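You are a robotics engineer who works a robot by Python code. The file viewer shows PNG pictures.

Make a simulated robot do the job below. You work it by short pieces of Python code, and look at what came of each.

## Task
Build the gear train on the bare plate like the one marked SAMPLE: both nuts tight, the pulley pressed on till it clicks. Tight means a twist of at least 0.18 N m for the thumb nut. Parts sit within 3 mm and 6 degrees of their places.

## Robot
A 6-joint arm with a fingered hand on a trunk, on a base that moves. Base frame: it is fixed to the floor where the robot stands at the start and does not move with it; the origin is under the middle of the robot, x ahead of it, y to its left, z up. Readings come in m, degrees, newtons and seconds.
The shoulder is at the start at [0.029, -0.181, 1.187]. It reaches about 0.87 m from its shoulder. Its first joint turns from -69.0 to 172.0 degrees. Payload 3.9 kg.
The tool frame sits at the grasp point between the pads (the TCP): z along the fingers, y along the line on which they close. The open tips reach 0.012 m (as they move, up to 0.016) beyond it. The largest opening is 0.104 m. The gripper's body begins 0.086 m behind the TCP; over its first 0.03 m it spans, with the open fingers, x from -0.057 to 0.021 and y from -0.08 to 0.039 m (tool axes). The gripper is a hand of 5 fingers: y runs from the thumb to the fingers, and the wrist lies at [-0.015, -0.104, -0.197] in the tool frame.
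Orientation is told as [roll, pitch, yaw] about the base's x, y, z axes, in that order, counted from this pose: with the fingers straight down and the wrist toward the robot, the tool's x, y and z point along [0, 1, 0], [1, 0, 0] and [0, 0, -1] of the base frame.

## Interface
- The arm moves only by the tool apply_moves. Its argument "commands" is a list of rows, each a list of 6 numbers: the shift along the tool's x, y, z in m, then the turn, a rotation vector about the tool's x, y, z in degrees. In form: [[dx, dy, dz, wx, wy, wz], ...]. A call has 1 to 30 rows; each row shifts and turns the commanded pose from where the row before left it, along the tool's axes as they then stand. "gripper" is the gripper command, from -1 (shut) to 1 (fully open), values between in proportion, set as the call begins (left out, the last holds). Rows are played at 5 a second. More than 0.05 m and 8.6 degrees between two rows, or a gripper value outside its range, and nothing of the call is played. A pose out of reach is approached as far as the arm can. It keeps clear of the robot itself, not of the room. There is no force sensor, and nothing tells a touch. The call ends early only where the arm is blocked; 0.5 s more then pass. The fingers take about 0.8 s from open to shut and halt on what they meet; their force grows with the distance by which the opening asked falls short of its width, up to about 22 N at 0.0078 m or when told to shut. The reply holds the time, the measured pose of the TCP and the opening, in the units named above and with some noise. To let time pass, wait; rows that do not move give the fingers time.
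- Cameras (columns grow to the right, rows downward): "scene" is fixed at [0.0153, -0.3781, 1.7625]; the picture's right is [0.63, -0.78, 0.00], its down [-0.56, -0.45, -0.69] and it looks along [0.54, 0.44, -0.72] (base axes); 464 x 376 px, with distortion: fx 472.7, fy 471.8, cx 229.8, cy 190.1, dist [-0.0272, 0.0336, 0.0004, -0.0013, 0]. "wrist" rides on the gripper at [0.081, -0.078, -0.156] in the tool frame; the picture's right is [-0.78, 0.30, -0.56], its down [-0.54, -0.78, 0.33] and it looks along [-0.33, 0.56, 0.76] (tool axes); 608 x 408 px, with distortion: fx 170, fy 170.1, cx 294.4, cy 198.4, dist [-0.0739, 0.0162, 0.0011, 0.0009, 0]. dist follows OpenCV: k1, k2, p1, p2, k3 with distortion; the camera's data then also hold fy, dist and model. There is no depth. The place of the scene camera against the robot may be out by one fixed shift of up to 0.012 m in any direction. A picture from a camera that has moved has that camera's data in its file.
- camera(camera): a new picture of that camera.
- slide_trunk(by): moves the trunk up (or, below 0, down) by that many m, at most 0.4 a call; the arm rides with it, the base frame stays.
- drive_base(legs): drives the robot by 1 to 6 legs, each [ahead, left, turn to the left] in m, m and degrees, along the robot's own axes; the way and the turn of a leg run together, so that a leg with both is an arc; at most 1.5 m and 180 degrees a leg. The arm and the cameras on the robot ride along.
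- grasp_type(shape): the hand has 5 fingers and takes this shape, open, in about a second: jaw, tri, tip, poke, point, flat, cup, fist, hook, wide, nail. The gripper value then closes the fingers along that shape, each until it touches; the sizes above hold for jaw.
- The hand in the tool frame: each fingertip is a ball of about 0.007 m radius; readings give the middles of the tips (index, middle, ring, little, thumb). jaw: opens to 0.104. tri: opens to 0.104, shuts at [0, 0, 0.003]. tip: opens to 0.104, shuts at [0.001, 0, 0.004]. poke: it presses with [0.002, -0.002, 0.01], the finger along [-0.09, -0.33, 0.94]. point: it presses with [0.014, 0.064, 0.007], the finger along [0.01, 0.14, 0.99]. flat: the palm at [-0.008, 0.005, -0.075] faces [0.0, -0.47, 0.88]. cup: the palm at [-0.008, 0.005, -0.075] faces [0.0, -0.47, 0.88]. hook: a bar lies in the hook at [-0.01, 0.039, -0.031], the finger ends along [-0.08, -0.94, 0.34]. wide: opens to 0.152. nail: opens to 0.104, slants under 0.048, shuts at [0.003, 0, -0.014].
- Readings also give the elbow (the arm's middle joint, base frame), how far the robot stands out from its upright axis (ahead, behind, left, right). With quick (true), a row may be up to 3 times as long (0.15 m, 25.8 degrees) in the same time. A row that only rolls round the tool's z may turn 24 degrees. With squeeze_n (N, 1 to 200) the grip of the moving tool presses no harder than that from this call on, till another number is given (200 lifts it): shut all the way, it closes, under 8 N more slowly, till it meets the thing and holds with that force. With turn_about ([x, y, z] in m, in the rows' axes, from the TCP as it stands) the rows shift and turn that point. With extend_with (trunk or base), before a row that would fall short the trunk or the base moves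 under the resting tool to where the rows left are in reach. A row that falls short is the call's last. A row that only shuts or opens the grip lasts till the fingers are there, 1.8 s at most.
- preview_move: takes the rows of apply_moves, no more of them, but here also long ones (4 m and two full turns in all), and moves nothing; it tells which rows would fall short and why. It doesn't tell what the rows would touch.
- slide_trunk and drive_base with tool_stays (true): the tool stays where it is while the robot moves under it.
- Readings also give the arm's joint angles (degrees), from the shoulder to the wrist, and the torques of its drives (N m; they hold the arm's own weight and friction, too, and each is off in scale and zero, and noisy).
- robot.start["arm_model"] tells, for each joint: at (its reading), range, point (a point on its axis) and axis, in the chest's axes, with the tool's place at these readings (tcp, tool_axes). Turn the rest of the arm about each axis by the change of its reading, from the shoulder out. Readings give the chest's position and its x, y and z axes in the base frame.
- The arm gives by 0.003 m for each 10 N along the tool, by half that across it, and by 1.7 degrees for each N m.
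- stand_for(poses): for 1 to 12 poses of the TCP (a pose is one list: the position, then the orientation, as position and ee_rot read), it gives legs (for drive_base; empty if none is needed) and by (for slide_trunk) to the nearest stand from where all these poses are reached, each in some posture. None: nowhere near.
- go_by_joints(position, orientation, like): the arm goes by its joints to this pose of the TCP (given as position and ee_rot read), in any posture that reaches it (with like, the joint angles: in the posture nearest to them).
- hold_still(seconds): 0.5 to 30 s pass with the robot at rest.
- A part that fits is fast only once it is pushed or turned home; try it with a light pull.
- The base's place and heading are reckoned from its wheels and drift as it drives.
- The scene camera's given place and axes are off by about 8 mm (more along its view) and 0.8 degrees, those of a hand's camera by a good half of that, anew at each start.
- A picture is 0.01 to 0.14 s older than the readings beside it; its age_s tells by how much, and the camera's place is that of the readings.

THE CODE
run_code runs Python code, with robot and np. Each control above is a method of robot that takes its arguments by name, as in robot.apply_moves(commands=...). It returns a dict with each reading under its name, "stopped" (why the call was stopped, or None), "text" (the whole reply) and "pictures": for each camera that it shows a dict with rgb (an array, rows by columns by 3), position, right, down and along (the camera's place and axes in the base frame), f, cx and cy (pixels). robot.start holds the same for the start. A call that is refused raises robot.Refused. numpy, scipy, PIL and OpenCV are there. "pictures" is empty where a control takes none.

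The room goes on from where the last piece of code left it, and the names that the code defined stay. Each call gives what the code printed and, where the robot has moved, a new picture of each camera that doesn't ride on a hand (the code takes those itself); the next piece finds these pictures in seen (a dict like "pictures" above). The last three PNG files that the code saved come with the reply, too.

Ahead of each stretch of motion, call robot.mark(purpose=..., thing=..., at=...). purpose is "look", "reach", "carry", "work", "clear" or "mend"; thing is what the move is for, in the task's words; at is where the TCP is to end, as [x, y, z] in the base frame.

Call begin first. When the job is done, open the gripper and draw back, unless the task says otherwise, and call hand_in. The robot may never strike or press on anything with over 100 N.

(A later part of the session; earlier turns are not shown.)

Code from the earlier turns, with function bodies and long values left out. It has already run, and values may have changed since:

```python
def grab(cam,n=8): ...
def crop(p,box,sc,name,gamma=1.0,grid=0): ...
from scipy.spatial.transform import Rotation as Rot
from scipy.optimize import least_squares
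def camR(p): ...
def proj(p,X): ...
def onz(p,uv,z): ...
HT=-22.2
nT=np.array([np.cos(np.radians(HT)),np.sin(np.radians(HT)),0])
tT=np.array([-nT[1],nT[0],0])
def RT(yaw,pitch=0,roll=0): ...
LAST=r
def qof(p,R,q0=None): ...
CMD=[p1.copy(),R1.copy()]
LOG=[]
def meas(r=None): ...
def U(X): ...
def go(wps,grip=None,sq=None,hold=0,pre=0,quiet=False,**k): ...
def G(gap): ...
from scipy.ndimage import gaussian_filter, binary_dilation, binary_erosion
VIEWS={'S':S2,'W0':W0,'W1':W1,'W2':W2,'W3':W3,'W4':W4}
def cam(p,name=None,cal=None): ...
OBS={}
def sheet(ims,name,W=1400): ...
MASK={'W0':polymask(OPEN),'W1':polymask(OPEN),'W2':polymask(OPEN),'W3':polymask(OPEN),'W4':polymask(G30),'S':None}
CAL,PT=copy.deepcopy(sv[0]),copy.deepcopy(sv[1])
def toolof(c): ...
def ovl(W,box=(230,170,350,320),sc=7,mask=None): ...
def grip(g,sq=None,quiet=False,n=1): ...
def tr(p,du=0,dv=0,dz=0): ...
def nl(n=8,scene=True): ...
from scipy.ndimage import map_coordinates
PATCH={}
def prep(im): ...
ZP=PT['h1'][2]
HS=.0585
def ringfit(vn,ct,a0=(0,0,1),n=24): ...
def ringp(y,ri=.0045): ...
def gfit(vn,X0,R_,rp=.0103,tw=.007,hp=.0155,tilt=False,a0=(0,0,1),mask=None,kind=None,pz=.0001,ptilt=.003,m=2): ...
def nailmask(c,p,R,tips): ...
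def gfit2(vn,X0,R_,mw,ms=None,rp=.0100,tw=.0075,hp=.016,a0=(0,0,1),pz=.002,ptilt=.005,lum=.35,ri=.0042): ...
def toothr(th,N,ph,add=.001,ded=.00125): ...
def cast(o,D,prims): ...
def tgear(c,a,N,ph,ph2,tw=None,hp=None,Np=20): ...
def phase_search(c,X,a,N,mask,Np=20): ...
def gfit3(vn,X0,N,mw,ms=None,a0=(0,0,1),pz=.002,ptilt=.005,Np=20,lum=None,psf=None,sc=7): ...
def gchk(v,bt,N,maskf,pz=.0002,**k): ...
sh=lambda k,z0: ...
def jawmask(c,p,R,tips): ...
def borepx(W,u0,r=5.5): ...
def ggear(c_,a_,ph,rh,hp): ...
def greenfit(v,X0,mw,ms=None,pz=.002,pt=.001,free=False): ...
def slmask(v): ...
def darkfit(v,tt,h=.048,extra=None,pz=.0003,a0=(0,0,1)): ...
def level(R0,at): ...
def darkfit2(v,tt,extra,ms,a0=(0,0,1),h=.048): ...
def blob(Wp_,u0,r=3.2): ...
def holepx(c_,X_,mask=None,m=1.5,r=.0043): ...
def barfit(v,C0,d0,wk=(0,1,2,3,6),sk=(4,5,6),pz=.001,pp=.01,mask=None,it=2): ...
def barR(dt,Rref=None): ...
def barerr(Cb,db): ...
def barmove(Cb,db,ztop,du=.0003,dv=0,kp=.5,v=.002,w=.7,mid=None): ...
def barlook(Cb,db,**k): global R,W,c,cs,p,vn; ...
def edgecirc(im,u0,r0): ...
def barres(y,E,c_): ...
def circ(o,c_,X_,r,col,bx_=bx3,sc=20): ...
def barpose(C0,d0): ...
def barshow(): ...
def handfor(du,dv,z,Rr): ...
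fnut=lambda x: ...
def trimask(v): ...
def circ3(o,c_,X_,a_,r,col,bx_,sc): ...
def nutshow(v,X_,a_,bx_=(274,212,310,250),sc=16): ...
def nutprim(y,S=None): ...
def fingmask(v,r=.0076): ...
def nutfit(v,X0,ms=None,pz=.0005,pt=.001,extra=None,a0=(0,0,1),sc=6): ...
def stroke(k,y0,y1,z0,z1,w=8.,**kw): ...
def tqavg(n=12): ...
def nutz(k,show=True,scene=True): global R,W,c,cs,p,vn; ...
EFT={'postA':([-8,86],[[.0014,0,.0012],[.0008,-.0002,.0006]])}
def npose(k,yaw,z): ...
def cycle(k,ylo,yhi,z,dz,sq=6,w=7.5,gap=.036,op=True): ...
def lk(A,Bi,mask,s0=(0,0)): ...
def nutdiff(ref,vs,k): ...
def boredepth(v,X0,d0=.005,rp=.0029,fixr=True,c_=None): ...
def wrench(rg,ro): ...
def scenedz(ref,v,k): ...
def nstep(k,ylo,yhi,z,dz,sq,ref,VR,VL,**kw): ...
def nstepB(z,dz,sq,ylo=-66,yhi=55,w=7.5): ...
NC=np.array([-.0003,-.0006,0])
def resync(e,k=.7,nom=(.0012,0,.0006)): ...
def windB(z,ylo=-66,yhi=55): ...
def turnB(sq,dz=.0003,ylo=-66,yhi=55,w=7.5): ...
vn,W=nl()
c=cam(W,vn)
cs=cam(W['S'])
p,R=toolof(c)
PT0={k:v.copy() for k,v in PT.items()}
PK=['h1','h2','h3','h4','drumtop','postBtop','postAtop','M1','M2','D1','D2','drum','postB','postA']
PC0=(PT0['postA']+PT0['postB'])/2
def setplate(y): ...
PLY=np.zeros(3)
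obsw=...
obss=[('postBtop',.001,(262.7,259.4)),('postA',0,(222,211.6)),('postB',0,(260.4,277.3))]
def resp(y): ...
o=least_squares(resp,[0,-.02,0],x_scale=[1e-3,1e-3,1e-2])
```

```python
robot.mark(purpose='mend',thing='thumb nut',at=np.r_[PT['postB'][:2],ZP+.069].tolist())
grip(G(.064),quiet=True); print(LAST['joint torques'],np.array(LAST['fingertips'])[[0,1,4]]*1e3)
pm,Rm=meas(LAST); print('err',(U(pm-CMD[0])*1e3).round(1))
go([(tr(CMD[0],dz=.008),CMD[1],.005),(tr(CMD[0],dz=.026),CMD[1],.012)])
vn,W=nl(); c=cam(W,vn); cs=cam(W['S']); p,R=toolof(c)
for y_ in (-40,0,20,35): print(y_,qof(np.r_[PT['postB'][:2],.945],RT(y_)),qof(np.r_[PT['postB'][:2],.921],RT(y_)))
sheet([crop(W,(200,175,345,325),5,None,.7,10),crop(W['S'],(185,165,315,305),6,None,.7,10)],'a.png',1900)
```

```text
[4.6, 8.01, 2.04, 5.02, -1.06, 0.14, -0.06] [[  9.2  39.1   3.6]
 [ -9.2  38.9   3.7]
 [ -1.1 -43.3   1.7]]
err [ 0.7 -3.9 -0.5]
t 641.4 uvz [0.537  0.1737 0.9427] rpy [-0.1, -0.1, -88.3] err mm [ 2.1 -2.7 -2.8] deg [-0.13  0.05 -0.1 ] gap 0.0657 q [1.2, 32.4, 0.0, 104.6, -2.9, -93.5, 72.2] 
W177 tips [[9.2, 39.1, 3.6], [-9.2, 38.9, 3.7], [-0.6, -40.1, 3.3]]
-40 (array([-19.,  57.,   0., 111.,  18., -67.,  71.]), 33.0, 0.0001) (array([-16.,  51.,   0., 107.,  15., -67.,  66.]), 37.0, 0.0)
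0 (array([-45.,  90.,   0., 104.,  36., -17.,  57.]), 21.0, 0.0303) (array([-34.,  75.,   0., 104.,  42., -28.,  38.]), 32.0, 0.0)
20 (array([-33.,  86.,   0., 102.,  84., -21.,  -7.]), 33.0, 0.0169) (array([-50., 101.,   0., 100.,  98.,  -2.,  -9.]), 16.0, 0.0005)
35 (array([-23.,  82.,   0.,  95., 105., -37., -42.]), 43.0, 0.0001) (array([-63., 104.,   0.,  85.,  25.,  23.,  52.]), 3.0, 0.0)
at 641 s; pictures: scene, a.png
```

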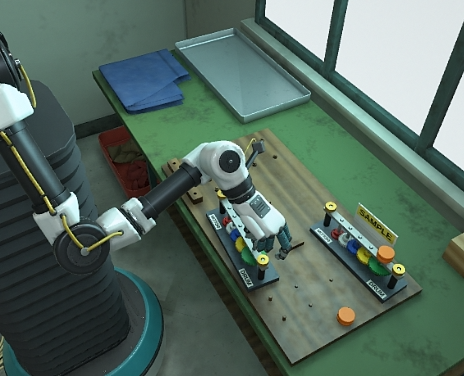

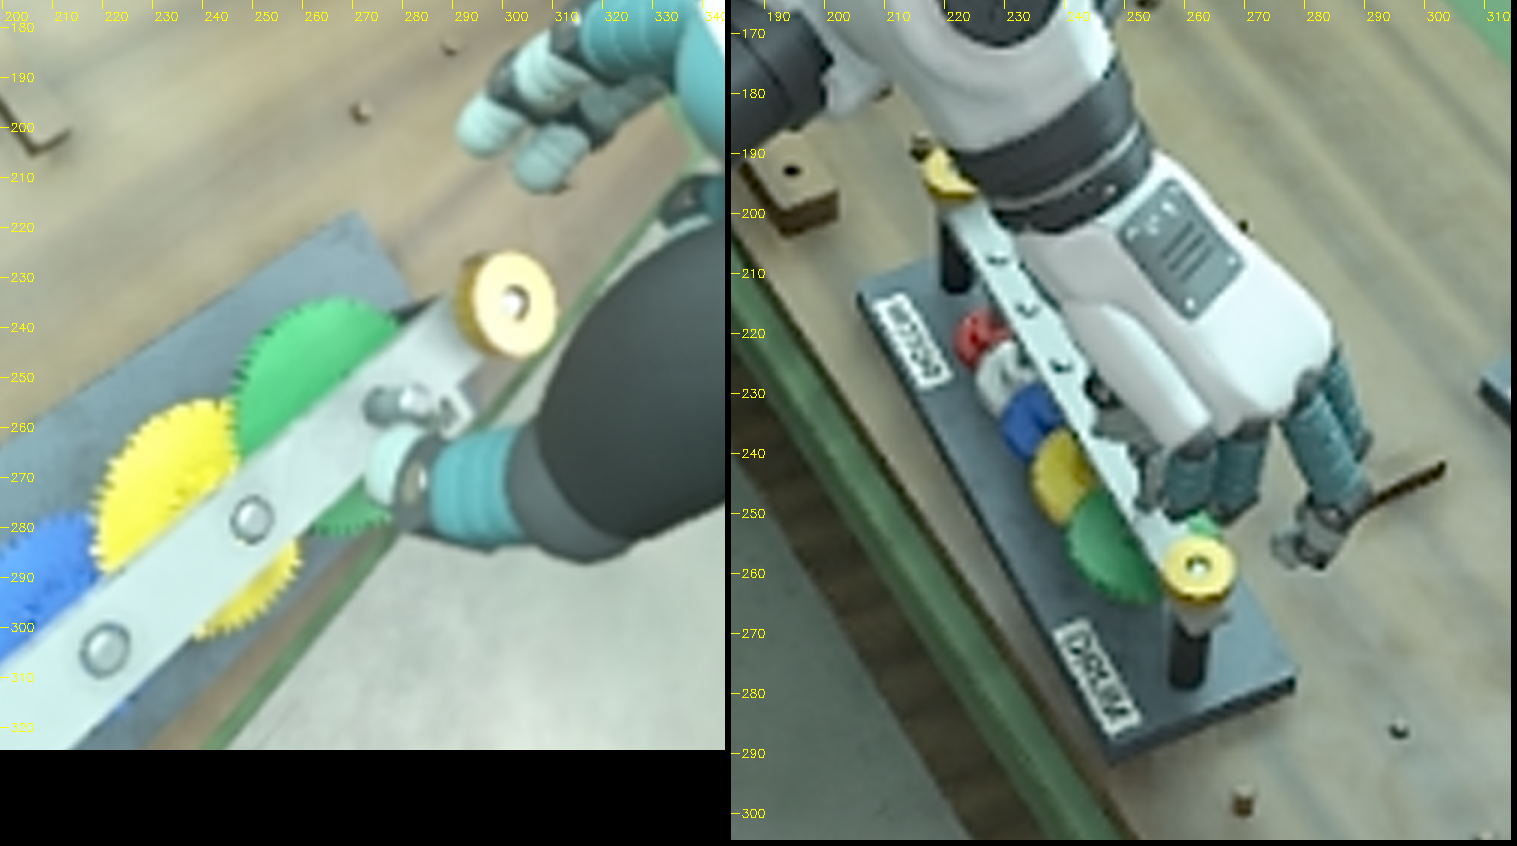

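```python
import inspect
print(CMD, meas(LAST))
print({k:np.round(U(v),4) for k,v in PT.items()})
```

```text
[array([ 0.5618, -0.0388,  0.9455]), array([[ 0.9995,  0.0314,  0.    ],
       [ 0.0314, -0.9995,  0.    ],
       [ 0.    ,  0.    , -1.    ]])] (array([ 0.5628, -0.0421,  0.9427]), array([[ 0.9996,  0.0297, -0.0017],
       [ 0.0297, -0.9996, -0.0018],
       [-0.0017,  0.0017, -1.    ]]))
{'h1': array([0.5356, 0.3261, 0.8522]), 'h2': array([0.533 , 0.2973, 0.8522]), 'h3': array([0.5301, 0.2656, 0.8522]), 'h4': array([0.5269, 0.2308, 0.8522]), 'drumtop': array([0.5239, 0.1931, 0.9266]), 'postBtop': array([0.52  , 0.1523, 0.9198]), 'postAtop': array([0.5395, 0.3667, 0.9198]), 'b0': array([0.6422, 0.3861, 0.8579]), 'b6': array([0.641 , 0.1712, 0.8579]), 'white': array([0.5609, 0.1071, 0.8547]), 'sl1': array([0.5101, 0.1002, 0.8868]), 'sl2': array([0.5097, 0.0455, 0.8868]), 'sp2': array([ 0.5238, -0.0085,  0.8536]), 'sp3': array([0.5959, 0.0993, 0.8614]), 'sp1': array([0.7209, 0.359 , 0.8457]), 'sp4': array([0.5679, 0.5404, 0.8758]), 'red': array([0.6671, 0.5775, 0.8541]), 'blue': array([0.6361, 0.4888, 0.8596]), 'yel': array([0.7052, 0.4868, 0.8608]), 'green': array([0.7785, 0.5635, 0.8635]), 'n1': array([0.7696, 0.4688, 0.8504]), 'n2': array([0.7251, 0.4149, 0.8505]), 'bc': array([ 0.4655, -0.0465,  0.8474]), 'sn1': array([0.7425, 0.2065, 0.9227]), 'sn2': array([ 0.7599, -0.0083,  0.9206]), 'pul': array([ 0.6265, -0.0152,  0.8546]), 'b1': array([0.642 , 0.3453, 0.858 ]), 'b2': array([0.6418, 0.3164, 0.8579]), 'b3': array([0.6416, 0.2845, 0.8579]), 'b4': array([0.6414, 0.2495, 0.8579]), 'b5': array([0.6412, 0.2116, 0.8579]), 'r1': array([0.503 , 0.453 , 0.9087]), 'r2': array([0.5032, 0.4972, 0.9071]), 'r3': array([0.5035, 0.5414, 0.9068]), 'r4': array([0.5038,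 0.5855, 0.9066]), 'M1': array([0.5102, 0.3649, 0.8523]), 'M2': array([0.5068, 0.328 , 0.8524]), 'D1': array([0.4936, 0.1864, 0.8524]), 'D2': array([0.4901, 0.1495, 0.8525]), 'drum': array([0.5239, 0.1931, 0.8522]), 'postB': array([0.52  , 0.1523, 0.8522]), 'postA': array([0.5395, 0.3667, 0.8522])}
at 641 s; pictures: none, as the robot has not moved
```

```python
vn,W=nl(8,True)
c=cam(W,vn); p,R=toolof(c); cs=cam(W['S'])
from PIL import Image
Image.fromarray(np.clip(W['rgb'],0,255).astype(np.uint8)).resize((1824,1224),Image.BICUBIC).save('a.png')
Image.fromarray(np.clip(W['S']['rgb'],0,255).astype(np.uint8)).resize((1856,1504),Image.BICUBIC).save('b.png')
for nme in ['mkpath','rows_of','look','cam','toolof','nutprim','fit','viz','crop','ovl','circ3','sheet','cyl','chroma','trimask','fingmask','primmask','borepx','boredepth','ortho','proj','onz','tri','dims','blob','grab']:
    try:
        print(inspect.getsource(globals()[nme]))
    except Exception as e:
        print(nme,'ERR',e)
print(NC,EFT)
```

```text
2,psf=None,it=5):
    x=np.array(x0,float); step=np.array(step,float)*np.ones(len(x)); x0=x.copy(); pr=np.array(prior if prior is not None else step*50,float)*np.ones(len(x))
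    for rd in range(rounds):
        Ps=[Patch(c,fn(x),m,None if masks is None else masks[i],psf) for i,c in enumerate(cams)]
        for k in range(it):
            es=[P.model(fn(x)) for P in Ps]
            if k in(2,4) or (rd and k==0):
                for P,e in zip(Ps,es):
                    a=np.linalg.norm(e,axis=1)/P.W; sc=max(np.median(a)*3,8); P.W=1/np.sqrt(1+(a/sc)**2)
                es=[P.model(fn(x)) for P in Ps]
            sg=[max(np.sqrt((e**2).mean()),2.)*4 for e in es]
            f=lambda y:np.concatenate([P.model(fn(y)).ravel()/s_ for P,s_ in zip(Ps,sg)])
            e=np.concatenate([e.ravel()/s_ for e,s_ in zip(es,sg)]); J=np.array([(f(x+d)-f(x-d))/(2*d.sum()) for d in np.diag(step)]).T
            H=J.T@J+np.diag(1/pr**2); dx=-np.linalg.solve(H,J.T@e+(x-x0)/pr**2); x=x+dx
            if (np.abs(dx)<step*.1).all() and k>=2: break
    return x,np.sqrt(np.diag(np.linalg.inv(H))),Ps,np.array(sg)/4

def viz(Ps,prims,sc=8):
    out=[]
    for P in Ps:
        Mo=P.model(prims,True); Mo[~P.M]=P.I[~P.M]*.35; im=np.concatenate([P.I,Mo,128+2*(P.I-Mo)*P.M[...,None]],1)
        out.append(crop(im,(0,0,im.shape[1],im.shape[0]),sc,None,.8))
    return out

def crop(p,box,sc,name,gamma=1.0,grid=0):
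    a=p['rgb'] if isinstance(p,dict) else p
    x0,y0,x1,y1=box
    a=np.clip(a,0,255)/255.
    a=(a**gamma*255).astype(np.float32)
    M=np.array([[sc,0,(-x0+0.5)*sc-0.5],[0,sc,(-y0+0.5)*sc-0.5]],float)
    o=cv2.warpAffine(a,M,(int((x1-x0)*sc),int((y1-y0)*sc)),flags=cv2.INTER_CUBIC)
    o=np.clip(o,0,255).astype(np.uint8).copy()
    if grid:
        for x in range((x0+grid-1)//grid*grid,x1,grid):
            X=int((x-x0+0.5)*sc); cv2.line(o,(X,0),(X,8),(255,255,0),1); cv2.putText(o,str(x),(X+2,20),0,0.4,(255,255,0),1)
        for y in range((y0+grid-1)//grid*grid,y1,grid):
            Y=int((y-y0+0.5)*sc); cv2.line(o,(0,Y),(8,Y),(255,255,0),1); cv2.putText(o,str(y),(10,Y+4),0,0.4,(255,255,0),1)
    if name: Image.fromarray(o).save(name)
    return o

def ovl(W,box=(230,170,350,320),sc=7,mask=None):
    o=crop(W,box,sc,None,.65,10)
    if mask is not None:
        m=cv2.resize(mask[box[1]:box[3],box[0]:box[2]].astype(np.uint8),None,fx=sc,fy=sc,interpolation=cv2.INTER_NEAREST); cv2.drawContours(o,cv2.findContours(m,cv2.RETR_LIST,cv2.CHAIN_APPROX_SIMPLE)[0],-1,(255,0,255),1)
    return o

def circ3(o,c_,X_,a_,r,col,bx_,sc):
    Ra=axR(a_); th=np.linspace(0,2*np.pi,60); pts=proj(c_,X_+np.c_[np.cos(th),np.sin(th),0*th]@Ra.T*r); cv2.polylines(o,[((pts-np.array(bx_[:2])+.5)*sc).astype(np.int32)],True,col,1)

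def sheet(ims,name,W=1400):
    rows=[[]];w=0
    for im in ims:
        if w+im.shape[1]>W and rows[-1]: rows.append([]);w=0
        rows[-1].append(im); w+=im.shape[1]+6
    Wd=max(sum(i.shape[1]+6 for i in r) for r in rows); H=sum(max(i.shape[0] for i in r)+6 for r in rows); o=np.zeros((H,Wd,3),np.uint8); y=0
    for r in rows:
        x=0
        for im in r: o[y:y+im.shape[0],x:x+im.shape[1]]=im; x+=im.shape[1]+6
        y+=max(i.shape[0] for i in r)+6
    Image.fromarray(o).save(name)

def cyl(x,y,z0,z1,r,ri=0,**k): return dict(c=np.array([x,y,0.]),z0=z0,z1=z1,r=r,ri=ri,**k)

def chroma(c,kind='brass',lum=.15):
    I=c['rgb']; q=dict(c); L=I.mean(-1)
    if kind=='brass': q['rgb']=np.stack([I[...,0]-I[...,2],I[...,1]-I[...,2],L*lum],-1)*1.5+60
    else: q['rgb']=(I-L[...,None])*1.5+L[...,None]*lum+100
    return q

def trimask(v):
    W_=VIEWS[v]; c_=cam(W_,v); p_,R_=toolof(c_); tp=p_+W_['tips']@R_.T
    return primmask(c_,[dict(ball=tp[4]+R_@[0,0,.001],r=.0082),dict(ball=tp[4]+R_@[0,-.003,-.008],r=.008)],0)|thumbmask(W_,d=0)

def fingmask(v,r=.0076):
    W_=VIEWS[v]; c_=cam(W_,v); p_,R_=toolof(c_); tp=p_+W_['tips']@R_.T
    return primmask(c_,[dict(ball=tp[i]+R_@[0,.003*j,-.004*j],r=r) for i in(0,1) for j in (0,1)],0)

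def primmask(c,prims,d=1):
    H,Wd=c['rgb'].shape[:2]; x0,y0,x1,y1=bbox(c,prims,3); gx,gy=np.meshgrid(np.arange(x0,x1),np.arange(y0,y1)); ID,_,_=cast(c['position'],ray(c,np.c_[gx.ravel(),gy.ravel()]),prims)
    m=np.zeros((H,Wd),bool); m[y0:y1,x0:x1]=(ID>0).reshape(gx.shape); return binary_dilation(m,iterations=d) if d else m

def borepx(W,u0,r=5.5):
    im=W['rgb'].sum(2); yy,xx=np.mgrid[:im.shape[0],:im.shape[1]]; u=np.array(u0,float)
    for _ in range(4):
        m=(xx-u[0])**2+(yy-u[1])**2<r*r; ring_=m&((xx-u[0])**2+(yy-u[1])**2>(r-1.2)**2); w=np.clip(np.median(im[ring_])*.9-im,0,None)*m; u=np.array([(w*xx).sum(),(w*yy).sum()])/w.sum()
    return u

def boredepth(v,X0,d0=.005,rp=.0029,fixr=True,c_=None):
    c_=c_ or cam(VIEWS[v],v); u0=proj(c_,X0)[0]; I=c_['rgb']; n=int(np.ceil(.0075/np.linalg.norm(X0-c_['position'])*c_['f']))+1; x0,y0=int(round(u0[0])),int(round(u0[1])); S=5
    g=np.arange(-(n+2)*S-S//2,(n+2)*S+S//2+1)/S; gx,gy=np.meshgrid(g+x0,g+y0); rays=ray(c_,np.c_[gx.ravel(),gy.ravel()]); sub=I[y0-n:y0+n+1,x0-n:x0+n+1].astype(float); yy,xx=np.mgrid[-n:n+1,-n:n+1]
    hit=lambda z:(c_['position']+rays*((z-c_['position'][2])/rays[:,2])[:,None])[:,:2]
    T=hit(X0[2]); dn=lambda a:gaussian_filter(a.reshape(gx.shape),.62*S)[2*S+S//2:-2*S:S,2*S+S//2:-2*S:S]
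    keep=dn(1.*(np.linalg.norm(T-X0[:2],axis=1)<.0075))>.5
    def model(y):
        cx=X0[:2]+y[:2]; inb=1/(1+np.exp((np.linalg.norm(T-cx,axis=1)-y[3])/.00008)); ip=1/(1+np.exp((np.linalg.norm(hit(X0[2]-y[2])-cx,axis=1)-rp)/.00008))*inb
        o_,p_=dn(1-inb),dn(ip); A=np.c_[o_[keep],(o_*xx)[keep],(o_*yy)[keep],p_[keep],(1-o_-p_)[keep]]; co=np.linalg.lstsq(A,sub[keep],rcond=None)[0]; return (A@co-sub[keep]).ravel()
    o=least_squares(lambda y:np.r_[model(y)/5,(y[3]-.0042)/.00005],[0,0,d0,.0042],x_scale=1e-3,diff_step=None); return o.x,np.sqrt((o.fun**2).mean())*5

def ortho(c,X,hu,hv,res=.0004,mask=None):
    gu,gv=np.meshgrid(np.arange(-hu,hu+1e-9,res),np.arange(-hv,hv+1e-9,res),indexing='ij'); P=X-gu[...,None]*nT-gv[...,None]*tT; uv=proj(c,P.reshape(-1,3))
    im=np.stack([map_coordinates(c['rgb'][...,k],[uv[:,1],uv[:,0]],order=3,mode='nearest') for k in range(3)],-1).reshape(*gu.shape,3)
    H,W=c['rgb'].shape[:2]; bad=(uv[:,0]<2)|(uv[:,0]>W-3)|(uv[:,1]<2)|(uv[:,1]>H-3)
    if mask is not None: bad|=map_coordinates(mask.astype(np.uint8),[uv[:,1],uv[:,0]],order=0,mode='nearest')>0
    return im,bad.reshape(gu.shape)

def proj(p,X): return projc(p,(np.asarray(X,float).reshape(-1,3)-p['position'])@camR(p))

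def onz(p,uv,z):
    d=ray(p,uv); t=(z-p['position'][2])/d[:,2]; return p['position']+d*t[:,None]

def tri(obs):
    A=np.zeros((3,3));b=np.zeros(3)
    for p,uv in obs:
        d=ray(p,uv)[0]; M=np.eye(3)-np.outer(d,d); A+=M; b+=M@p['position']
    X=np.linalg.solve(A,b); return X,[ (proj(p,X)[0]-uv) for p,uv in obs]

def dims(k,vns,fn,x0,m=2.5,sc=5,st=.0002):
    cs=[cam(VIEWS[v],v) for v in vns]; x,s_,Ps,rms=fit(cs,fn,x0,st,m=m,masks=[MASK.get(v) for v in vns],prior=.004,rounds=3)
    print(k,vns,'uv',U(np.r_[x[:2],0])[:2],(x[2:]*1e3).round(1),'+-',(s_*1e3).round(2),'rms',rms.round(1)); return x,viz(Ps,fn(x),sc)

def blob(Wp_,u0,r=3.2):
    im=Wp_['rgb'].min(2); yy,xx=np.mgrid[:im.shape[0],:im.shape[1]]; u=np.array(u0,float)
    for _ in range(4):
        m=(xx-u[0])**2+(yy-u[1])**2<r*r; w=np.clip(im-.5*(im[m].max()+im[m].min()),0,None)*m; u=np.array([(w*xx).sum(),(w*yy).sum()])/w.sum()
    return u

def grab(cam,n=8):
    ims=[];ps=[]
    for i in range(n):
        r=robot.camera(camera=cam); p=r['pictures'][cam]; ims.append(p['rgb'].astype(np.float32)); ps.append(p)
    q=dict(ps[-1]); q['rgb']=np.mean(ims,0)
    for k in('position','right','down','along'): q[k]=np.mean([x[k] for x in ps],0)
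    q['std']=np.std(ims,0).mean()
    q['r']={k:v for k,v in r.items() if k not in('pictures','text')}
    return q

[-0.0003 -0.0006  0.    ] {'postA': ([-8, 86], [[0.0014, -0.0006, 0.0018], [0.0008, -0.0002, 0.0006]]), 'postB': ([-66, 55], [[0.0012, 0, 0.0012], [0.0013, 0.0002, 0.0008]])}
at 641 s; pictures: a.png, b.png
```

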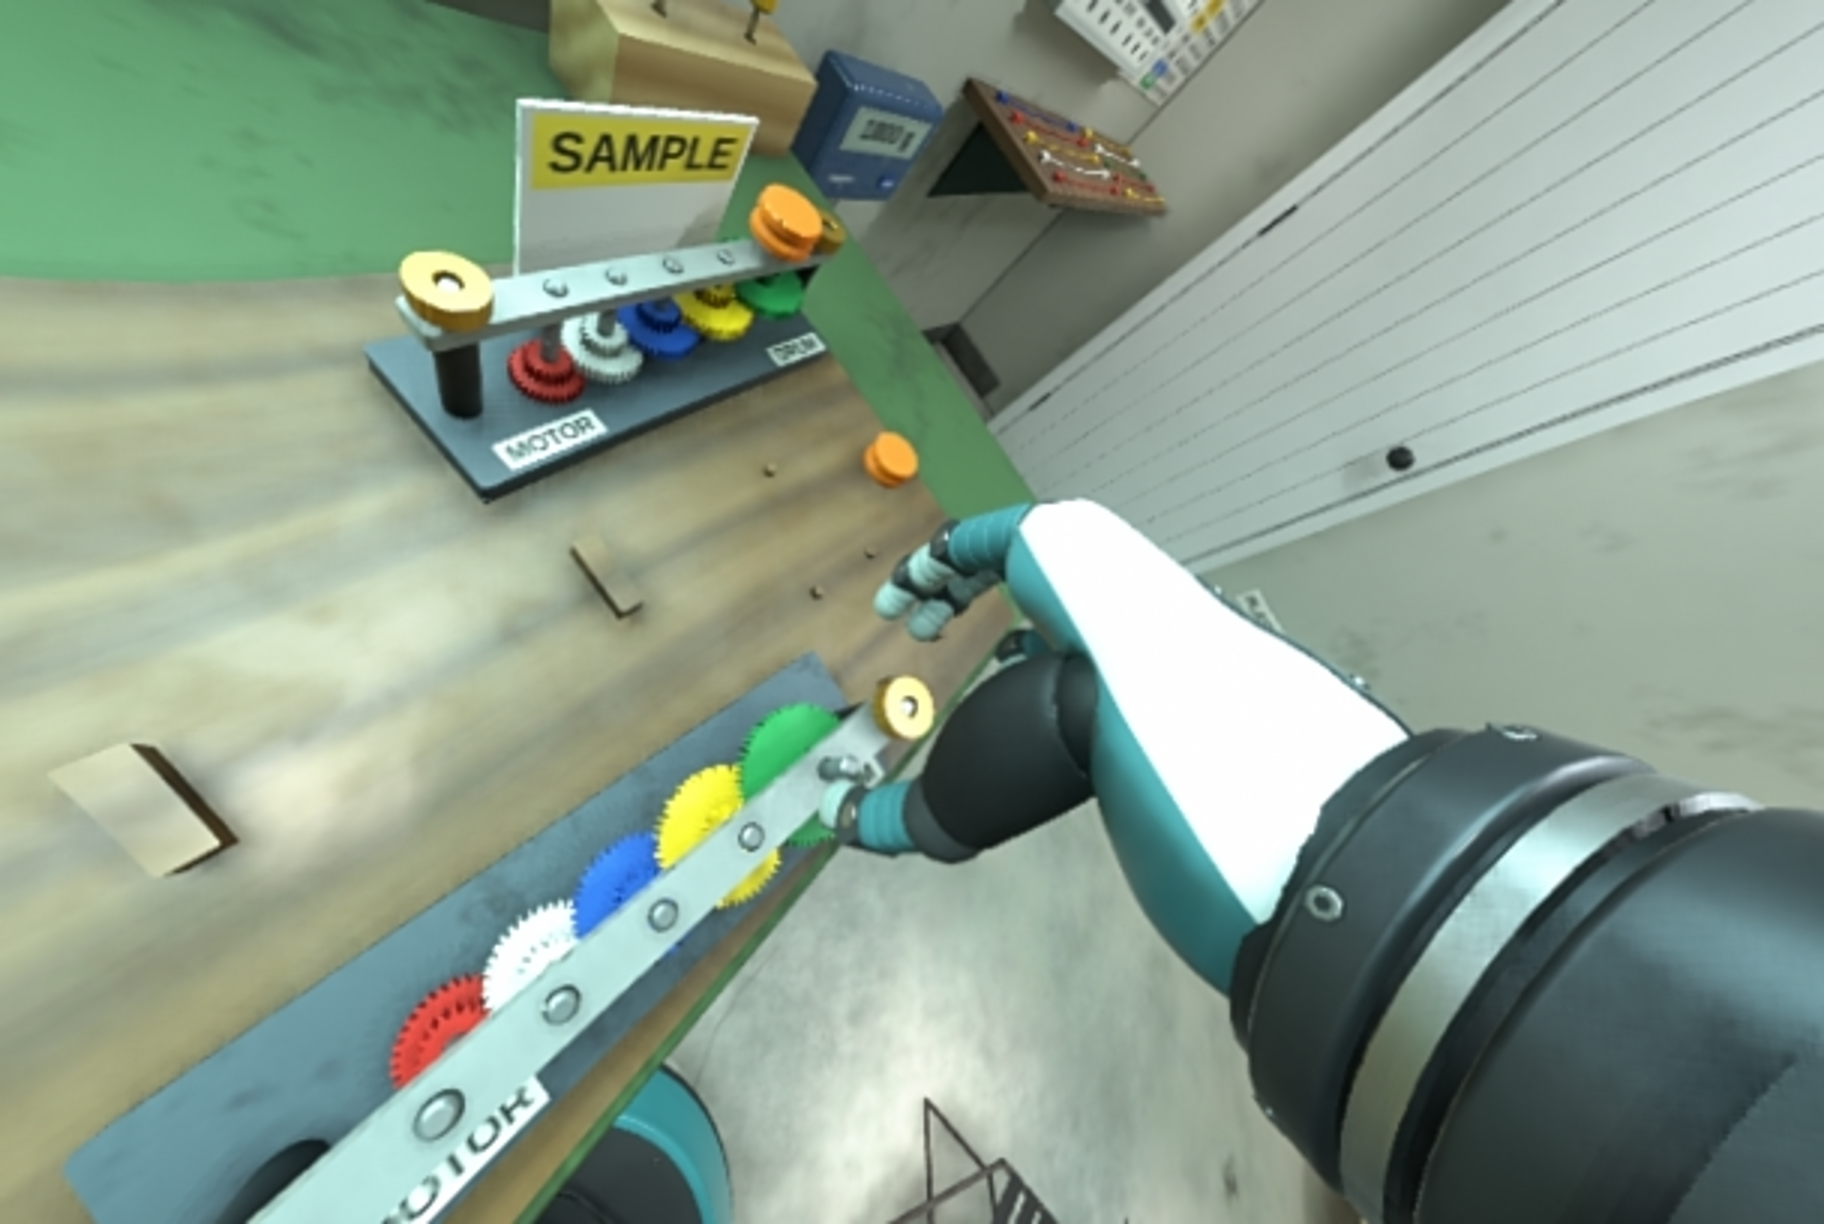

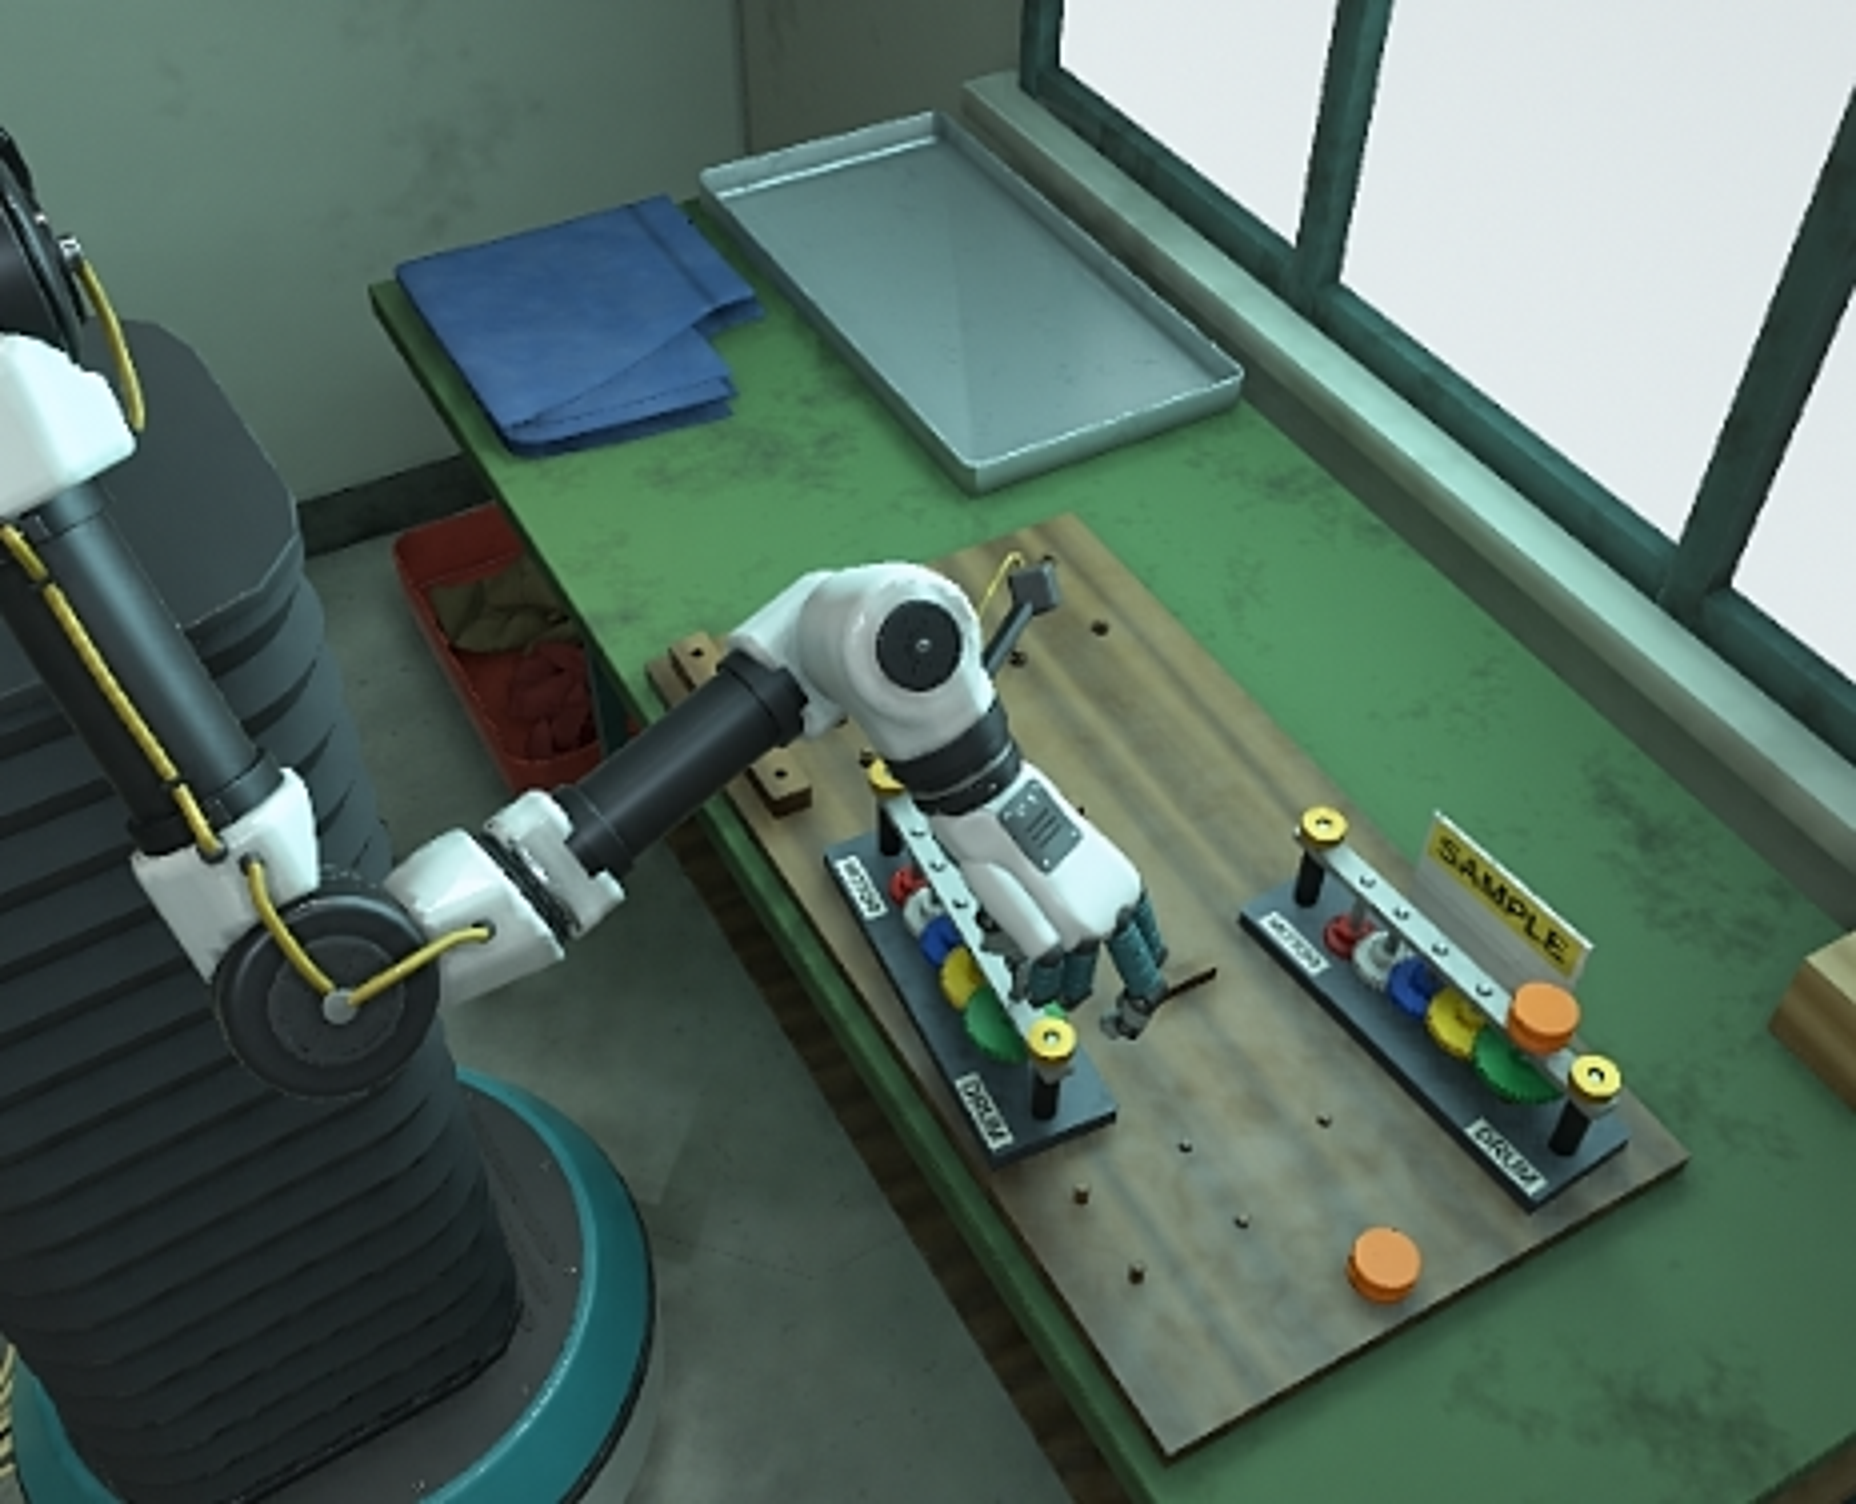

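```python
print(len(LOG))
for i,(p_,R_,r_) in enumerate(LOG[-45:]):
    pm,Rm=meas(r_)
    tips=r_.get('fingertips') or r_.get('tips')
    print(len(LOG)-45+i, r_['time_s'], U(pm).round(4), 'yaw',round(r_['ee_rot'][2]-HT,1),'err',(U(pm-p_)*1e3).round(1),'gap',r_['finger_gap'],'tq',r_['joint torques'])
print(LOG[-1][2])
```

```text
302
257 524.6 [0.5362 0.1761 0.9212] yaw -66.3 err [ 0.9  0.1 -1.8] gap 0.0168 tq [5.52, 7.67, 2.05, 5.18, -1.49, 0.32, -0.01]
258 526.1 [0.5364 0.176  0.9209] yaw -66.1 err [ 1.   0.  -2.1] gap 0.0354 tq [5.96, 8.64, 1.73, 5.45, -1.86, 0.34, 0.04]
259 530.0 [0.5354 0.1779 0.9197] yaw 54.7 err [ 1.   0.1 -4. ] gap 0.0362 tq [5.91, 14.14, 1.62, 2.82, -0.07, 0.54, -0.04]
260 531.3 [0.5357 0.178  0.9202] yaw 54.7 err [ 1.4  0.2 -3.5] gap 0.0177 tq [5.57, 13.72, 1.75, 2.11, -0.82, 0.21, -0.06]
261 535.4 [0.5382 0.1763 0.9199] yaw -66.0 err [ 2.8  0.3 -2.7] gap 0.0158 tq [6.06, 7.02, 1.65, 5.17, -1.08, 0.14, 0.18]
262 537.0 [0.5375 0.177  0.9201] yaw -66.3 err [ 2.1  1.  -2.5] gap 0.0366 tq [5.84, 8.87, 2.16, 5.74, -1.87, 0.42, 0.06]
263 541.0 [0.5369 0.1779 0.9221] yaw 55.0 err [ 2.5  0.7 -0.8] gap 0.0357 tq [6.41, 14.48, 1.92, 3.11, -0.03, 0.34, -0.02]
264 542.6 [0.5366 0.1756 0.9222] yaw 55.0 err [ 2.1 -2.1  0.4] gap 0.0186 tq [6.11, 14.09, 1.79, 3.54, -0.24, 0.53, 0.02]
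265 546.6 [0.5355 0.1759 0.9228] yaw -66.5 err [ 0.7 -0.4  1.4] gap 0.0177 tq [5.44, 10.41, 1.79, 4.38, -2.82, -0.52, -0.05]
266 548.0 [0.5352 0.176  0.9221] yaw -66.3 err [ 0.3 -0.4  0.7] gap 0.036 tq [5.76, 8.73, 1.82, 5.52, -1.76, 0.38, 0.02]
267 551.9 [0.536  0.1766 0.9234] yaw 54.9 err [ 1.7 -0.6  0.8] gap 0.0361 tq [6.63, 13.56, 2.16, 3.2, -0.28, 0.41, 0.09]
268 553.5 [0.536  0.1767 0.9231] yaw 55.0 err [1.5 0.  0.2] gap 0.0181 tq [6.25, 13.83, 1.85, 2.81, -0.49, 0.25, 0.01]
269 557.6 [0.5355 0.1751 0.923 ] yaw -66.3 err [ 0.7 -1.2  0.5] gap 0.0182 tq [6.34, 10.05, 1.62, 4.6, -2.97, -0.06, 0.04]
270 559.0 [0.5355 0.1753 0.9239] yaw -66.2 err [ 0.7 -1.   1.4] gap 0.0362 tq [5.82, 8.31, 1.84, 5.24, -1.79, 0.32, -0.04]
271 563.0 [0.5356 0.1771 0.9233] yaw 54.7 err [ 1.3 -0.1  0.7] gap 0.0362 tq [6.17, 14.15, 1.99, 2.87, -0.04, 0.35, -0.03]
272 564.6 [0.5355 0.1768 0.9232] yaw 54.7 err [ 1.7 -0.4  0.5] gap 0.0198 tq [6.44, 14.09, 1.69, 3.07, -0.36, 0.46, -0.04]
273 568.8 [0.5377 0.1746 0.9238] yaw -66.4 err [ 2.8 -1.7  1.5] gap 0.0181 tq [6.03, 11.21, 1.62, 4.65, -3.92, -0.4, -0.11]
274 570.2 [0.5363 0.1766 0.923 ] yaw -66.3 err [1.5 0.3 0.7] gap 0.0363 tq [6.1, 8.41, 1.56, 5.42, -1.73, 0.31, 0.0]
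275 574.1 [0.5359 0.1761 0.9223] yaw 54.7 err [ 1.5 -1.1  0.3] gap 0.0357 tq [6.1, 13.98, 1.59, 3.25, -0.25, 0.47, 0.06]
276 575.7 [0.5342 0.1773 0.9235] yaw 54.6 err [0.5 0.3 1.6] gap 0.0184 tq [5.79, 14.92, 1.87, 3.21, -0.59, 0.32, -0.01]
277 579.6 [0.5353 0.1758 0.923 ] yaw -66.3 err [ 0.4 -0.6  1.5] gap 0.0179 tq [7.09, 10.96, 1.58, 5.35, -3.72, 0.09, 0.12]
278 581.2 [0.5363 0.1758 0.9242] yaw -66.0 err [ 1.5 -0.6  2.7] gap 0.0364 tq [6.08, 8.11, 1.7, 5.53, -1.84, 0.3, 0.02]
279 585.1 [0.5347 0.1763 0.9244] yaw 54.8 err [ 0.4 -0.9  2.4] gap 0.0364 tq [6.3, 13.56, 1.83, 3.5, -0.11, 0.41, 0.06]
280 585.7 [0.5346 0.1763 0.9205] yaw 54.9 err [ 0.8 -0.6 -0.5] gap 0.0364 tq [6.44, 13.92, 1.78, 3.07, -0.25, 0.41, -0.02]
281 587.5 [0.5345 0.1761 0.9202] yaw 54.9 err [ 0.7 -0.8 -0.8] gap 0.0195 tq [6.35, 14.54, 1.64, 3.47, -0.21, 0.56, 0.04]
282 592.0 [0.5365 0.176  0.922 ] yaw -66.4 err [ 1.6 -0.3  1.7] gap 0.0179 tq [5.85, 10.78, 1.93, 4.76, -3.59, -0.14, -0.03]
283 593.3 [0.5354 0.1751 0.9214] yaw -66.3 err [ 0.6 -1.2  1.1] gap 0.035 tq [5.89, 8.23, 1.69, 5.24, -1.7, 0.31, -0.04]
284 597.4 [0.5348 0.1753 0.9219] yaw 54.9 err [ 0.5 -2.   1.2] gap 0.035 tq [6.54, 13.94, 1.77, 3.13, -0.04, 0.35, -0.03]
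285 598.5 [0.5346 0.1747 0.9206] yaw 54.9 err [ 0.8 -2.1 -0.2] gap 0.0167 tq [6.18, 14.7, 1.8, 2.89, -0.33, 0.64, -0.03]
286 602.9 [0.5366 0.1772 0.9219] yaw -66.1 err [1.8 0.9 1.8] gap 0.0138 tq [6.08, 12.06, 1.75, 5.05, -3.78, -0.01, 0.05]
287 604.2 [0.5348 0.1748 0.9219] yaw -66.1 err [-0.1 -1.5  1.8] gap 0.0365 tq [6.09, 8.04, 1.81, 5.46, -1.74, 0.33, -0.03]
288 608.0 [0.5355 0.1759 0.9227] yaw 54.9 err [ 1.2 -1.3  2. ] gap 0.0361 tq [6.41, 13.45, 1.87, 3.07, -0.24, 0.32, 0.11]
289 609.6 [0.5367 0.176  0.9211] yaw 54.8 err [ 2.6 -1.2  0.1] gap 0.0167 tq [6.19, 14.47, 2.11, 3.77, -0.01, 0.41, 0.08]
290 614.1 [0.537  0.1762 0.9213] yaw -66.3 err [ 2.2 -0.2  1. ] gap 0.0154 tq [5.93, 10.65, 1.72, 4.78, -3.24, -0.39, -0.08]
291 615.6 [0.5347 0.1739 0.922 ] yaw -66.1 err [-0.1 -2.4  1.7] gap 0.0367 tq [5.84, 8.19, 1.8, 5.54, -1.86, 0.3, -0.01]
292 619.4 [0.5363 0.1762 0.9221] yaw 55.0 err [ 1.9 -1.   1.4] gap 0.0367 tq [5.54, 13.63, 1.68, 3.21, -0.15, 0.39, 0.02]
293 621.0 [0.5359 0.1759 0.9217] yaw 54.8 err [ 1.5 -1.5  0.7] gap 0.0176 tq [6.16, 14.01, 1.96, 3.27, -0.39, 0.43, 0.0]
294 625.8 [0.5331 0.1726 0.9207] yaw -66.0 err [-1.8 -3.7  0.7] gap 0.0126 tq [7.52, 7.72, 1.49, 5.95, -1.6, 1.41, 0.35]
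295 627.2 [0.5346 0.1735 0.9207] yaw -66.1 err [-0.3 -2.8  0.7] gap 0.0358 tq [6.05, 8.31, 1.92, 5.18, -1.77, 0.33, 0.01]
296 631.1 [0.5346 0.1747 0.9211] yaw 54.8 err [ 0.3 -2.6  0.9] gap 0.0345 tq [4.77, 13.58, 1.76, 3.54, 0.04, 0.02, -0.07]
297 632.8 [0.5329 0.1752 0.9191] yaw 54.8 err [ 0.  -1.4 -1.4] gap 0.0192 tq [6.61, 14.46, 2.07, 3.89, -0.05, 1.21, 0.0]
298 637.4 [0.5393 0.1739 0.92  ] yaw -66.1 err [ 4.4 -2.5  0.5] gap 0.0001 tq [4.11, 7.41, 1.67, 3.51, -1.09, -1.06, -0.22]
299 638.5 [0.5364 0.1734 0.9197] yaw -66.3 err [ 1.6 -2.9  0.2] gap 0.043 tq [4.39, 7.88, 1.99, 4.02, -1.0, -0.31, -0.18]
300 640.0 [0.5355 0.1724 0.919 ] yaw -66.3 err [ 0.7 -3.9 -0.5] gap 0.065 tq [4.6, 8.01, 2.04, 5.02, -1.06, 0.14, -0.06]
301 641.4 [0.537  0.1737 0.9427] yaw -66.1 err [ 2.1 -2.7 -2.8] gap 0.0657 tq [6.48, 9.36, 1.83, 5.42, -1.69, 0.24, -0.02]
{'stopped': None, 'time_s': 641.4, 'position': [0.5628, -0.0421, 0.9427], 'ee_rot': [-0.1, -0.1, -88.3], 'finger_gap': 0.0657, 'shape': 'tri', 'fingertips': [[0.0092, 0.0391, 0.0036], [-0.0092, 0.0389, 0.0037], [-0.0248, -0.0069, -0.0548], [-0.0361, -0.0085, -0.0616], [-0.0006, -0.0401, 0.0033]], 'joint angles': [1.2, 32.4, 0.0, 104.6, -2.9, -93.5, 72.2], 'joint torques': [6.48, 9.36, 1.83, 5.42, -1.69, 0.24, -0.02], 'elbow': [0.2717, 0.1843, 1.0599], "joints allow a turn about the tool's z of": [40.0, -80.0], 'trunk travel left (down, up)': [-0.443, 0.014], 'robot x, y, heading': [0.3402, 0.5396, -18.7], 'stands out': [0.433, 0.313, 0.291, 0.552], 'chest position': [0.3105, 0.5439, 1.3389], 'chest axes': [[0.9483, -0.3173, -0.0012], [0.3173, 0.9483, 0.0033], [0.0, -0.0035, 1.0]]}
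at 641 s; pictures: none, as the robot has not moved
```

```python
def paxes():
    Rz=Rot.from_rotvec([0,0,PLY[2]]).as_matrix(); return Rz@nT,Rz@tT
def orthoP(c,X,hu,hv,res=.0004,mask=None,ax=None):
    a_,b_=ax or paxes()
    gu,gv=np.meshgrid(np.arange(-hu,hu+1e-9,res),np.arange(-hv,hv+1e-9,res),indexing='ij'); P=X-gu[...,None]*a_-gv[...,None]*b_; uv=proj(c,P.reshape(-1,3))
    im=np.stack([map_coordinates(c['rgb'][...,k],[uv[:,1],uv[:,0]],order=3,mode='nearest') for k in range(3)],-1).reshape(*gu.shape,3)
    H,W=c['rgb'].shape[:2]; bad=(uv[:,0]<2)|(uv[:,0]>W-3)|(uv[:,1]<2)|(uv[:,1]>H-3)
    if mask is not None: bad|=map_coordinates(mask.astype(np.uint8),[uv[:,1],uv[:,0]],order=0,mode='nearest')>0
    return im,bad.reshape(gu.shape)
def patchfind(c,k,X=None,ax=None,mask=None,lim=.15):
    ax=ax or paxes(); hu,hv,T=PATCH[k]; X=(PT[k] if X is None else X).copy(); gu,gv=np.meshgrid(np.linspace(-1,1,T.shape[0]),np.linspace(-1,1,T.shape[1]),indexing='ij')
    Xc=(X-c['position'])@camR(c)
    if Xc[2]<.05 or np.hypot(*Xc[:2])/Xc[2]>2.2: return None,9
    for it in range(12):
        im,b=orthoP(c,X,hu+.002,hv+.002,mask=mask,ax=ax)
        if b.mean()>lim: return None,9
        I=prep(im); du,dv=np.gradient(I); ok=~binary_dilation(b,iterations=4)[5:-5,5:-5]; I,du,dv=[z[5:-5,5:-5][ok] for z in(I,du,dv)]
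        A=np.c_[du,dv,T[ok],np.ones(ok.sum()),gu[ok],gv[ok]]; co=np.linalg.lstsq(A,I,rcond=None)[0]; X=X+(co[0]*ax[0]+co[1]*ax[1])*.0004
        if np.hypot(*co[:2])<.02: break
    return X,(I-A@co).std()/I.std()
def obs_patch(vn,k,sig=.1):
    c=cam(VIEWS[vn],vn); X,q=patchfind(c,k,mask=MASK.get(vn))
    if X is None or q>.35 or np.linalg.norm(X-PT[k])>.004: return None
    OBS[(vn,k)]=(proj(c,X)[0],sig*(1+(q/.15)**2)**.5); return q
W['S']=grab('scene',16); cs=cam(W['S'])
for k in PATCH:
    X,q=patchfind(cs,k); print(k,'now',(U(X-PT[k])*1e3).round(2),round(q,2))
for v in [v for v in VIEWS if 'S' in VIEWS[v]][-30:-3:3]:
    print(v,[(k,(U(X-PT0[k])*1e3).round(1)[:2].tolist(),round(q,2)) for k in PATCH for X,q in [patchfind(cam(VIEWS[v]['S']),k,PT0[k],(nT,tT))] if X is not None])
X0=tr(PT['postB'],dz=.0694); us=borepx(W['S'],proj(cs,X0)[0],3.2); print('scene nutB',U(onz(cs,us,X0[2])[0]))
Xn,an,ims=nutfit(vn,X0,pz=.0001,pt=.0001); print('tool',U(p),'cmd',U(CMD[0]))
sheet(ims,'a.png',1900)
```

```text
M1 now [-2.39  0.29  0.  ] 0.28
M2 now [-2.42 -0.    0.  ] 0.27
D1 now [-2.    0.04  0.  ] 0.26
D2 now [-2.03  0.09  0.  ] 0.22
W127 [('M1', [-0.1, 0.5], np.float64(0.27)), ('M2', [-0.1, 0.3], np.float64(0.29)), ('D1', [0.3, 0.2], np.float64(0.26)), ('D2', [0.2, -0.1], np.float64(0.24))]
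W130 [('M1', [-0.1, 0.5], np.float64(0.27)), ('M2', [-0.1, 0.3], np.float64(0.29)), ('D1', [0.2, 0.2], np.float64(0.25)), ('D2', [0.3, -0.1], np.float64(0.25))]
W134 [('M1', [-0.1, 0.5], np.float64(0.28)), ('M2', [-0.1, 0.3], np.float64(0.3)), ('D1', [0.2, 0.2], np.float64(0.25)), ('D2', [0.3, -0.0], np.float64(0.25))]
W137 [('M1', [-0.1, 0.5], np.float64(0.28)), ('M2', [-0.1, 0.3], np.float64(0.3)), ('D1', [0.2, 0.2], np.float64(0.24)), ('D2', [0.3, -0.0], np.float64(0.24))]
W147 [('M1', [-0.1, 0.5], np.float64(0.29)), ('M2', [-0.0, 0.2], np.float64(0.29)), ('D1', [0.2, 0.2], np.float64(0.25)), ('D2', [0.3, -0.0], np.float64(0.25))]
W150 [('M1', [0.1, 0.5], np.float64(0.29)), ('M2', [0.1, 0.3], np.float64(0.28)), ('D1', [0.2, 0.3], np.float64(0.25)), ('D2', [0.3, -0.0], np.float64(0.25))]
W153 [('M1', [0.1, 0.6], np.float64(0.28)), ('M2', [0.1, 0.4], np.float64(0.28)), ('D1', [0.2, 0.3], np.float64(0.26)), ('D2', [0.3, 0.0], np.float64(0.25))]
W156 [('M1', [0.2, 0.7], np.float64(0.27)), ('M2', [0.1, 0.3], np.float64(0.3)), ('D1', [0.2, 0.3], np.float64(0.25)), ('D2', [0.3, 0.0], np.float64(0.25))]
W160 [('M1', [-5.7, 0.6], np.float64(0.21)), ('M2', [2.1, -5.3], np.float64(0.16)), ('D1', [0.3, 0.3], np.float64(0.26)), ('D2', [0.3, 0.1], np.float64(0.25))]
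scene nutB [0.5186 0.1542 0.9216]
nut top in tool [-25.4  11.8  22.3] axis [0.0005 0.0013 1.    ] in tool [ 0.001  0.002 -1.   ] uvz [0.5188 0.1518 0.9216] sd [0.15 0.15 0.1  0.1  0.1 ] [5.1]
tool [0.5372 0.173  0.9439] cmd [0.5349 0.1763 0.9455]
at 641 s; pictures: a.png
```

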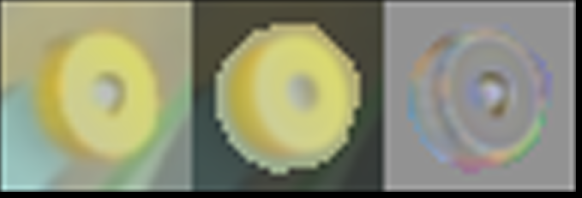

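```python
setplate(np.array(PLY)+[-.0023,-.0002,0]); print(PLY,U(PT['postB']),U(PT0['postB']))
ptrue=p+(PT['postB']-Xn)*[1,1,0]; print(resync(ptrue-CMD[0],k=1.))
pt,Rt=npose('postB',-45,.087)
for yaw,z in[(-45,.087),(-45,.0685),(-60,.0685)]: print(qof(*npose('postB',yaw,z)))
robot.mark(purpose='mend',thing='thumb nut',at=npose('postB',-45,.0685)[0].tolist())
go([(tr(pt,dz=.004),RT(-48)),(pt,Rt)],grip=G(.038),v=.015,w=6.,hold=1)
vn,W=nl(8,True); c=cam(W,vn); p,R=toolof(c); cs=cam(W['S'])
Xn,an,ims=nutfit(vn,tr(PT['postB'],dz=.0694),pz=.0001,pt=.0001); print('tool',U(p),'cmd',U(CMD[0]))
sheet([ovl(W)]+ims,'a.png',1900)
```

```text
[-0.0089 -0.0251 -0.0834] [0.5177 0.1521 0.8522] [0.5355 0.1768 0.8522]
[-0.  -3.  -2.2]
(array([-16.,  53.,   0., 110.,  15., -72.,  71.]), 34.0, 0.0)
(array([-15.,  48.,   0., 107.,  12., -71.,  68.]), 37.0, 0.0)
(array([ -8.,  40.,   0., 105.,   4., -83.,  74.]), 32.0, 0.0001)
t 643.0 uvz [0.5171 0.1539 0.9392] rpy [0.3, 0.1, -67.7] err mm [0.  2.  1.1] deg [ 0.28 -0.14 -0.5 ] gap 0.0383 q [-16.0, 52.3, 0.0, 111.0, 14.7, -73.2, 71.8] 
W179 tips [[8.4, 25.5, 4.1], [-8.9, 25.9, 3.4], [0.5, -27.2, 3.0]]
nut top in tool [-0.7  0.6 18.5] axis [ 0.0002 -0.0003  1.    ] in tool [ 0.006 -0.004 -1.   ] uvz [0.5175 0.1527 0.9216] sd [0.11 0.13 0.1  0.1  0.1 ] [4.3]
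tool [0.5175 0.1535 0.9401] cmd [0.5171 0.1519 0.9381]
at 643 s; pictures: scene, a.png
```

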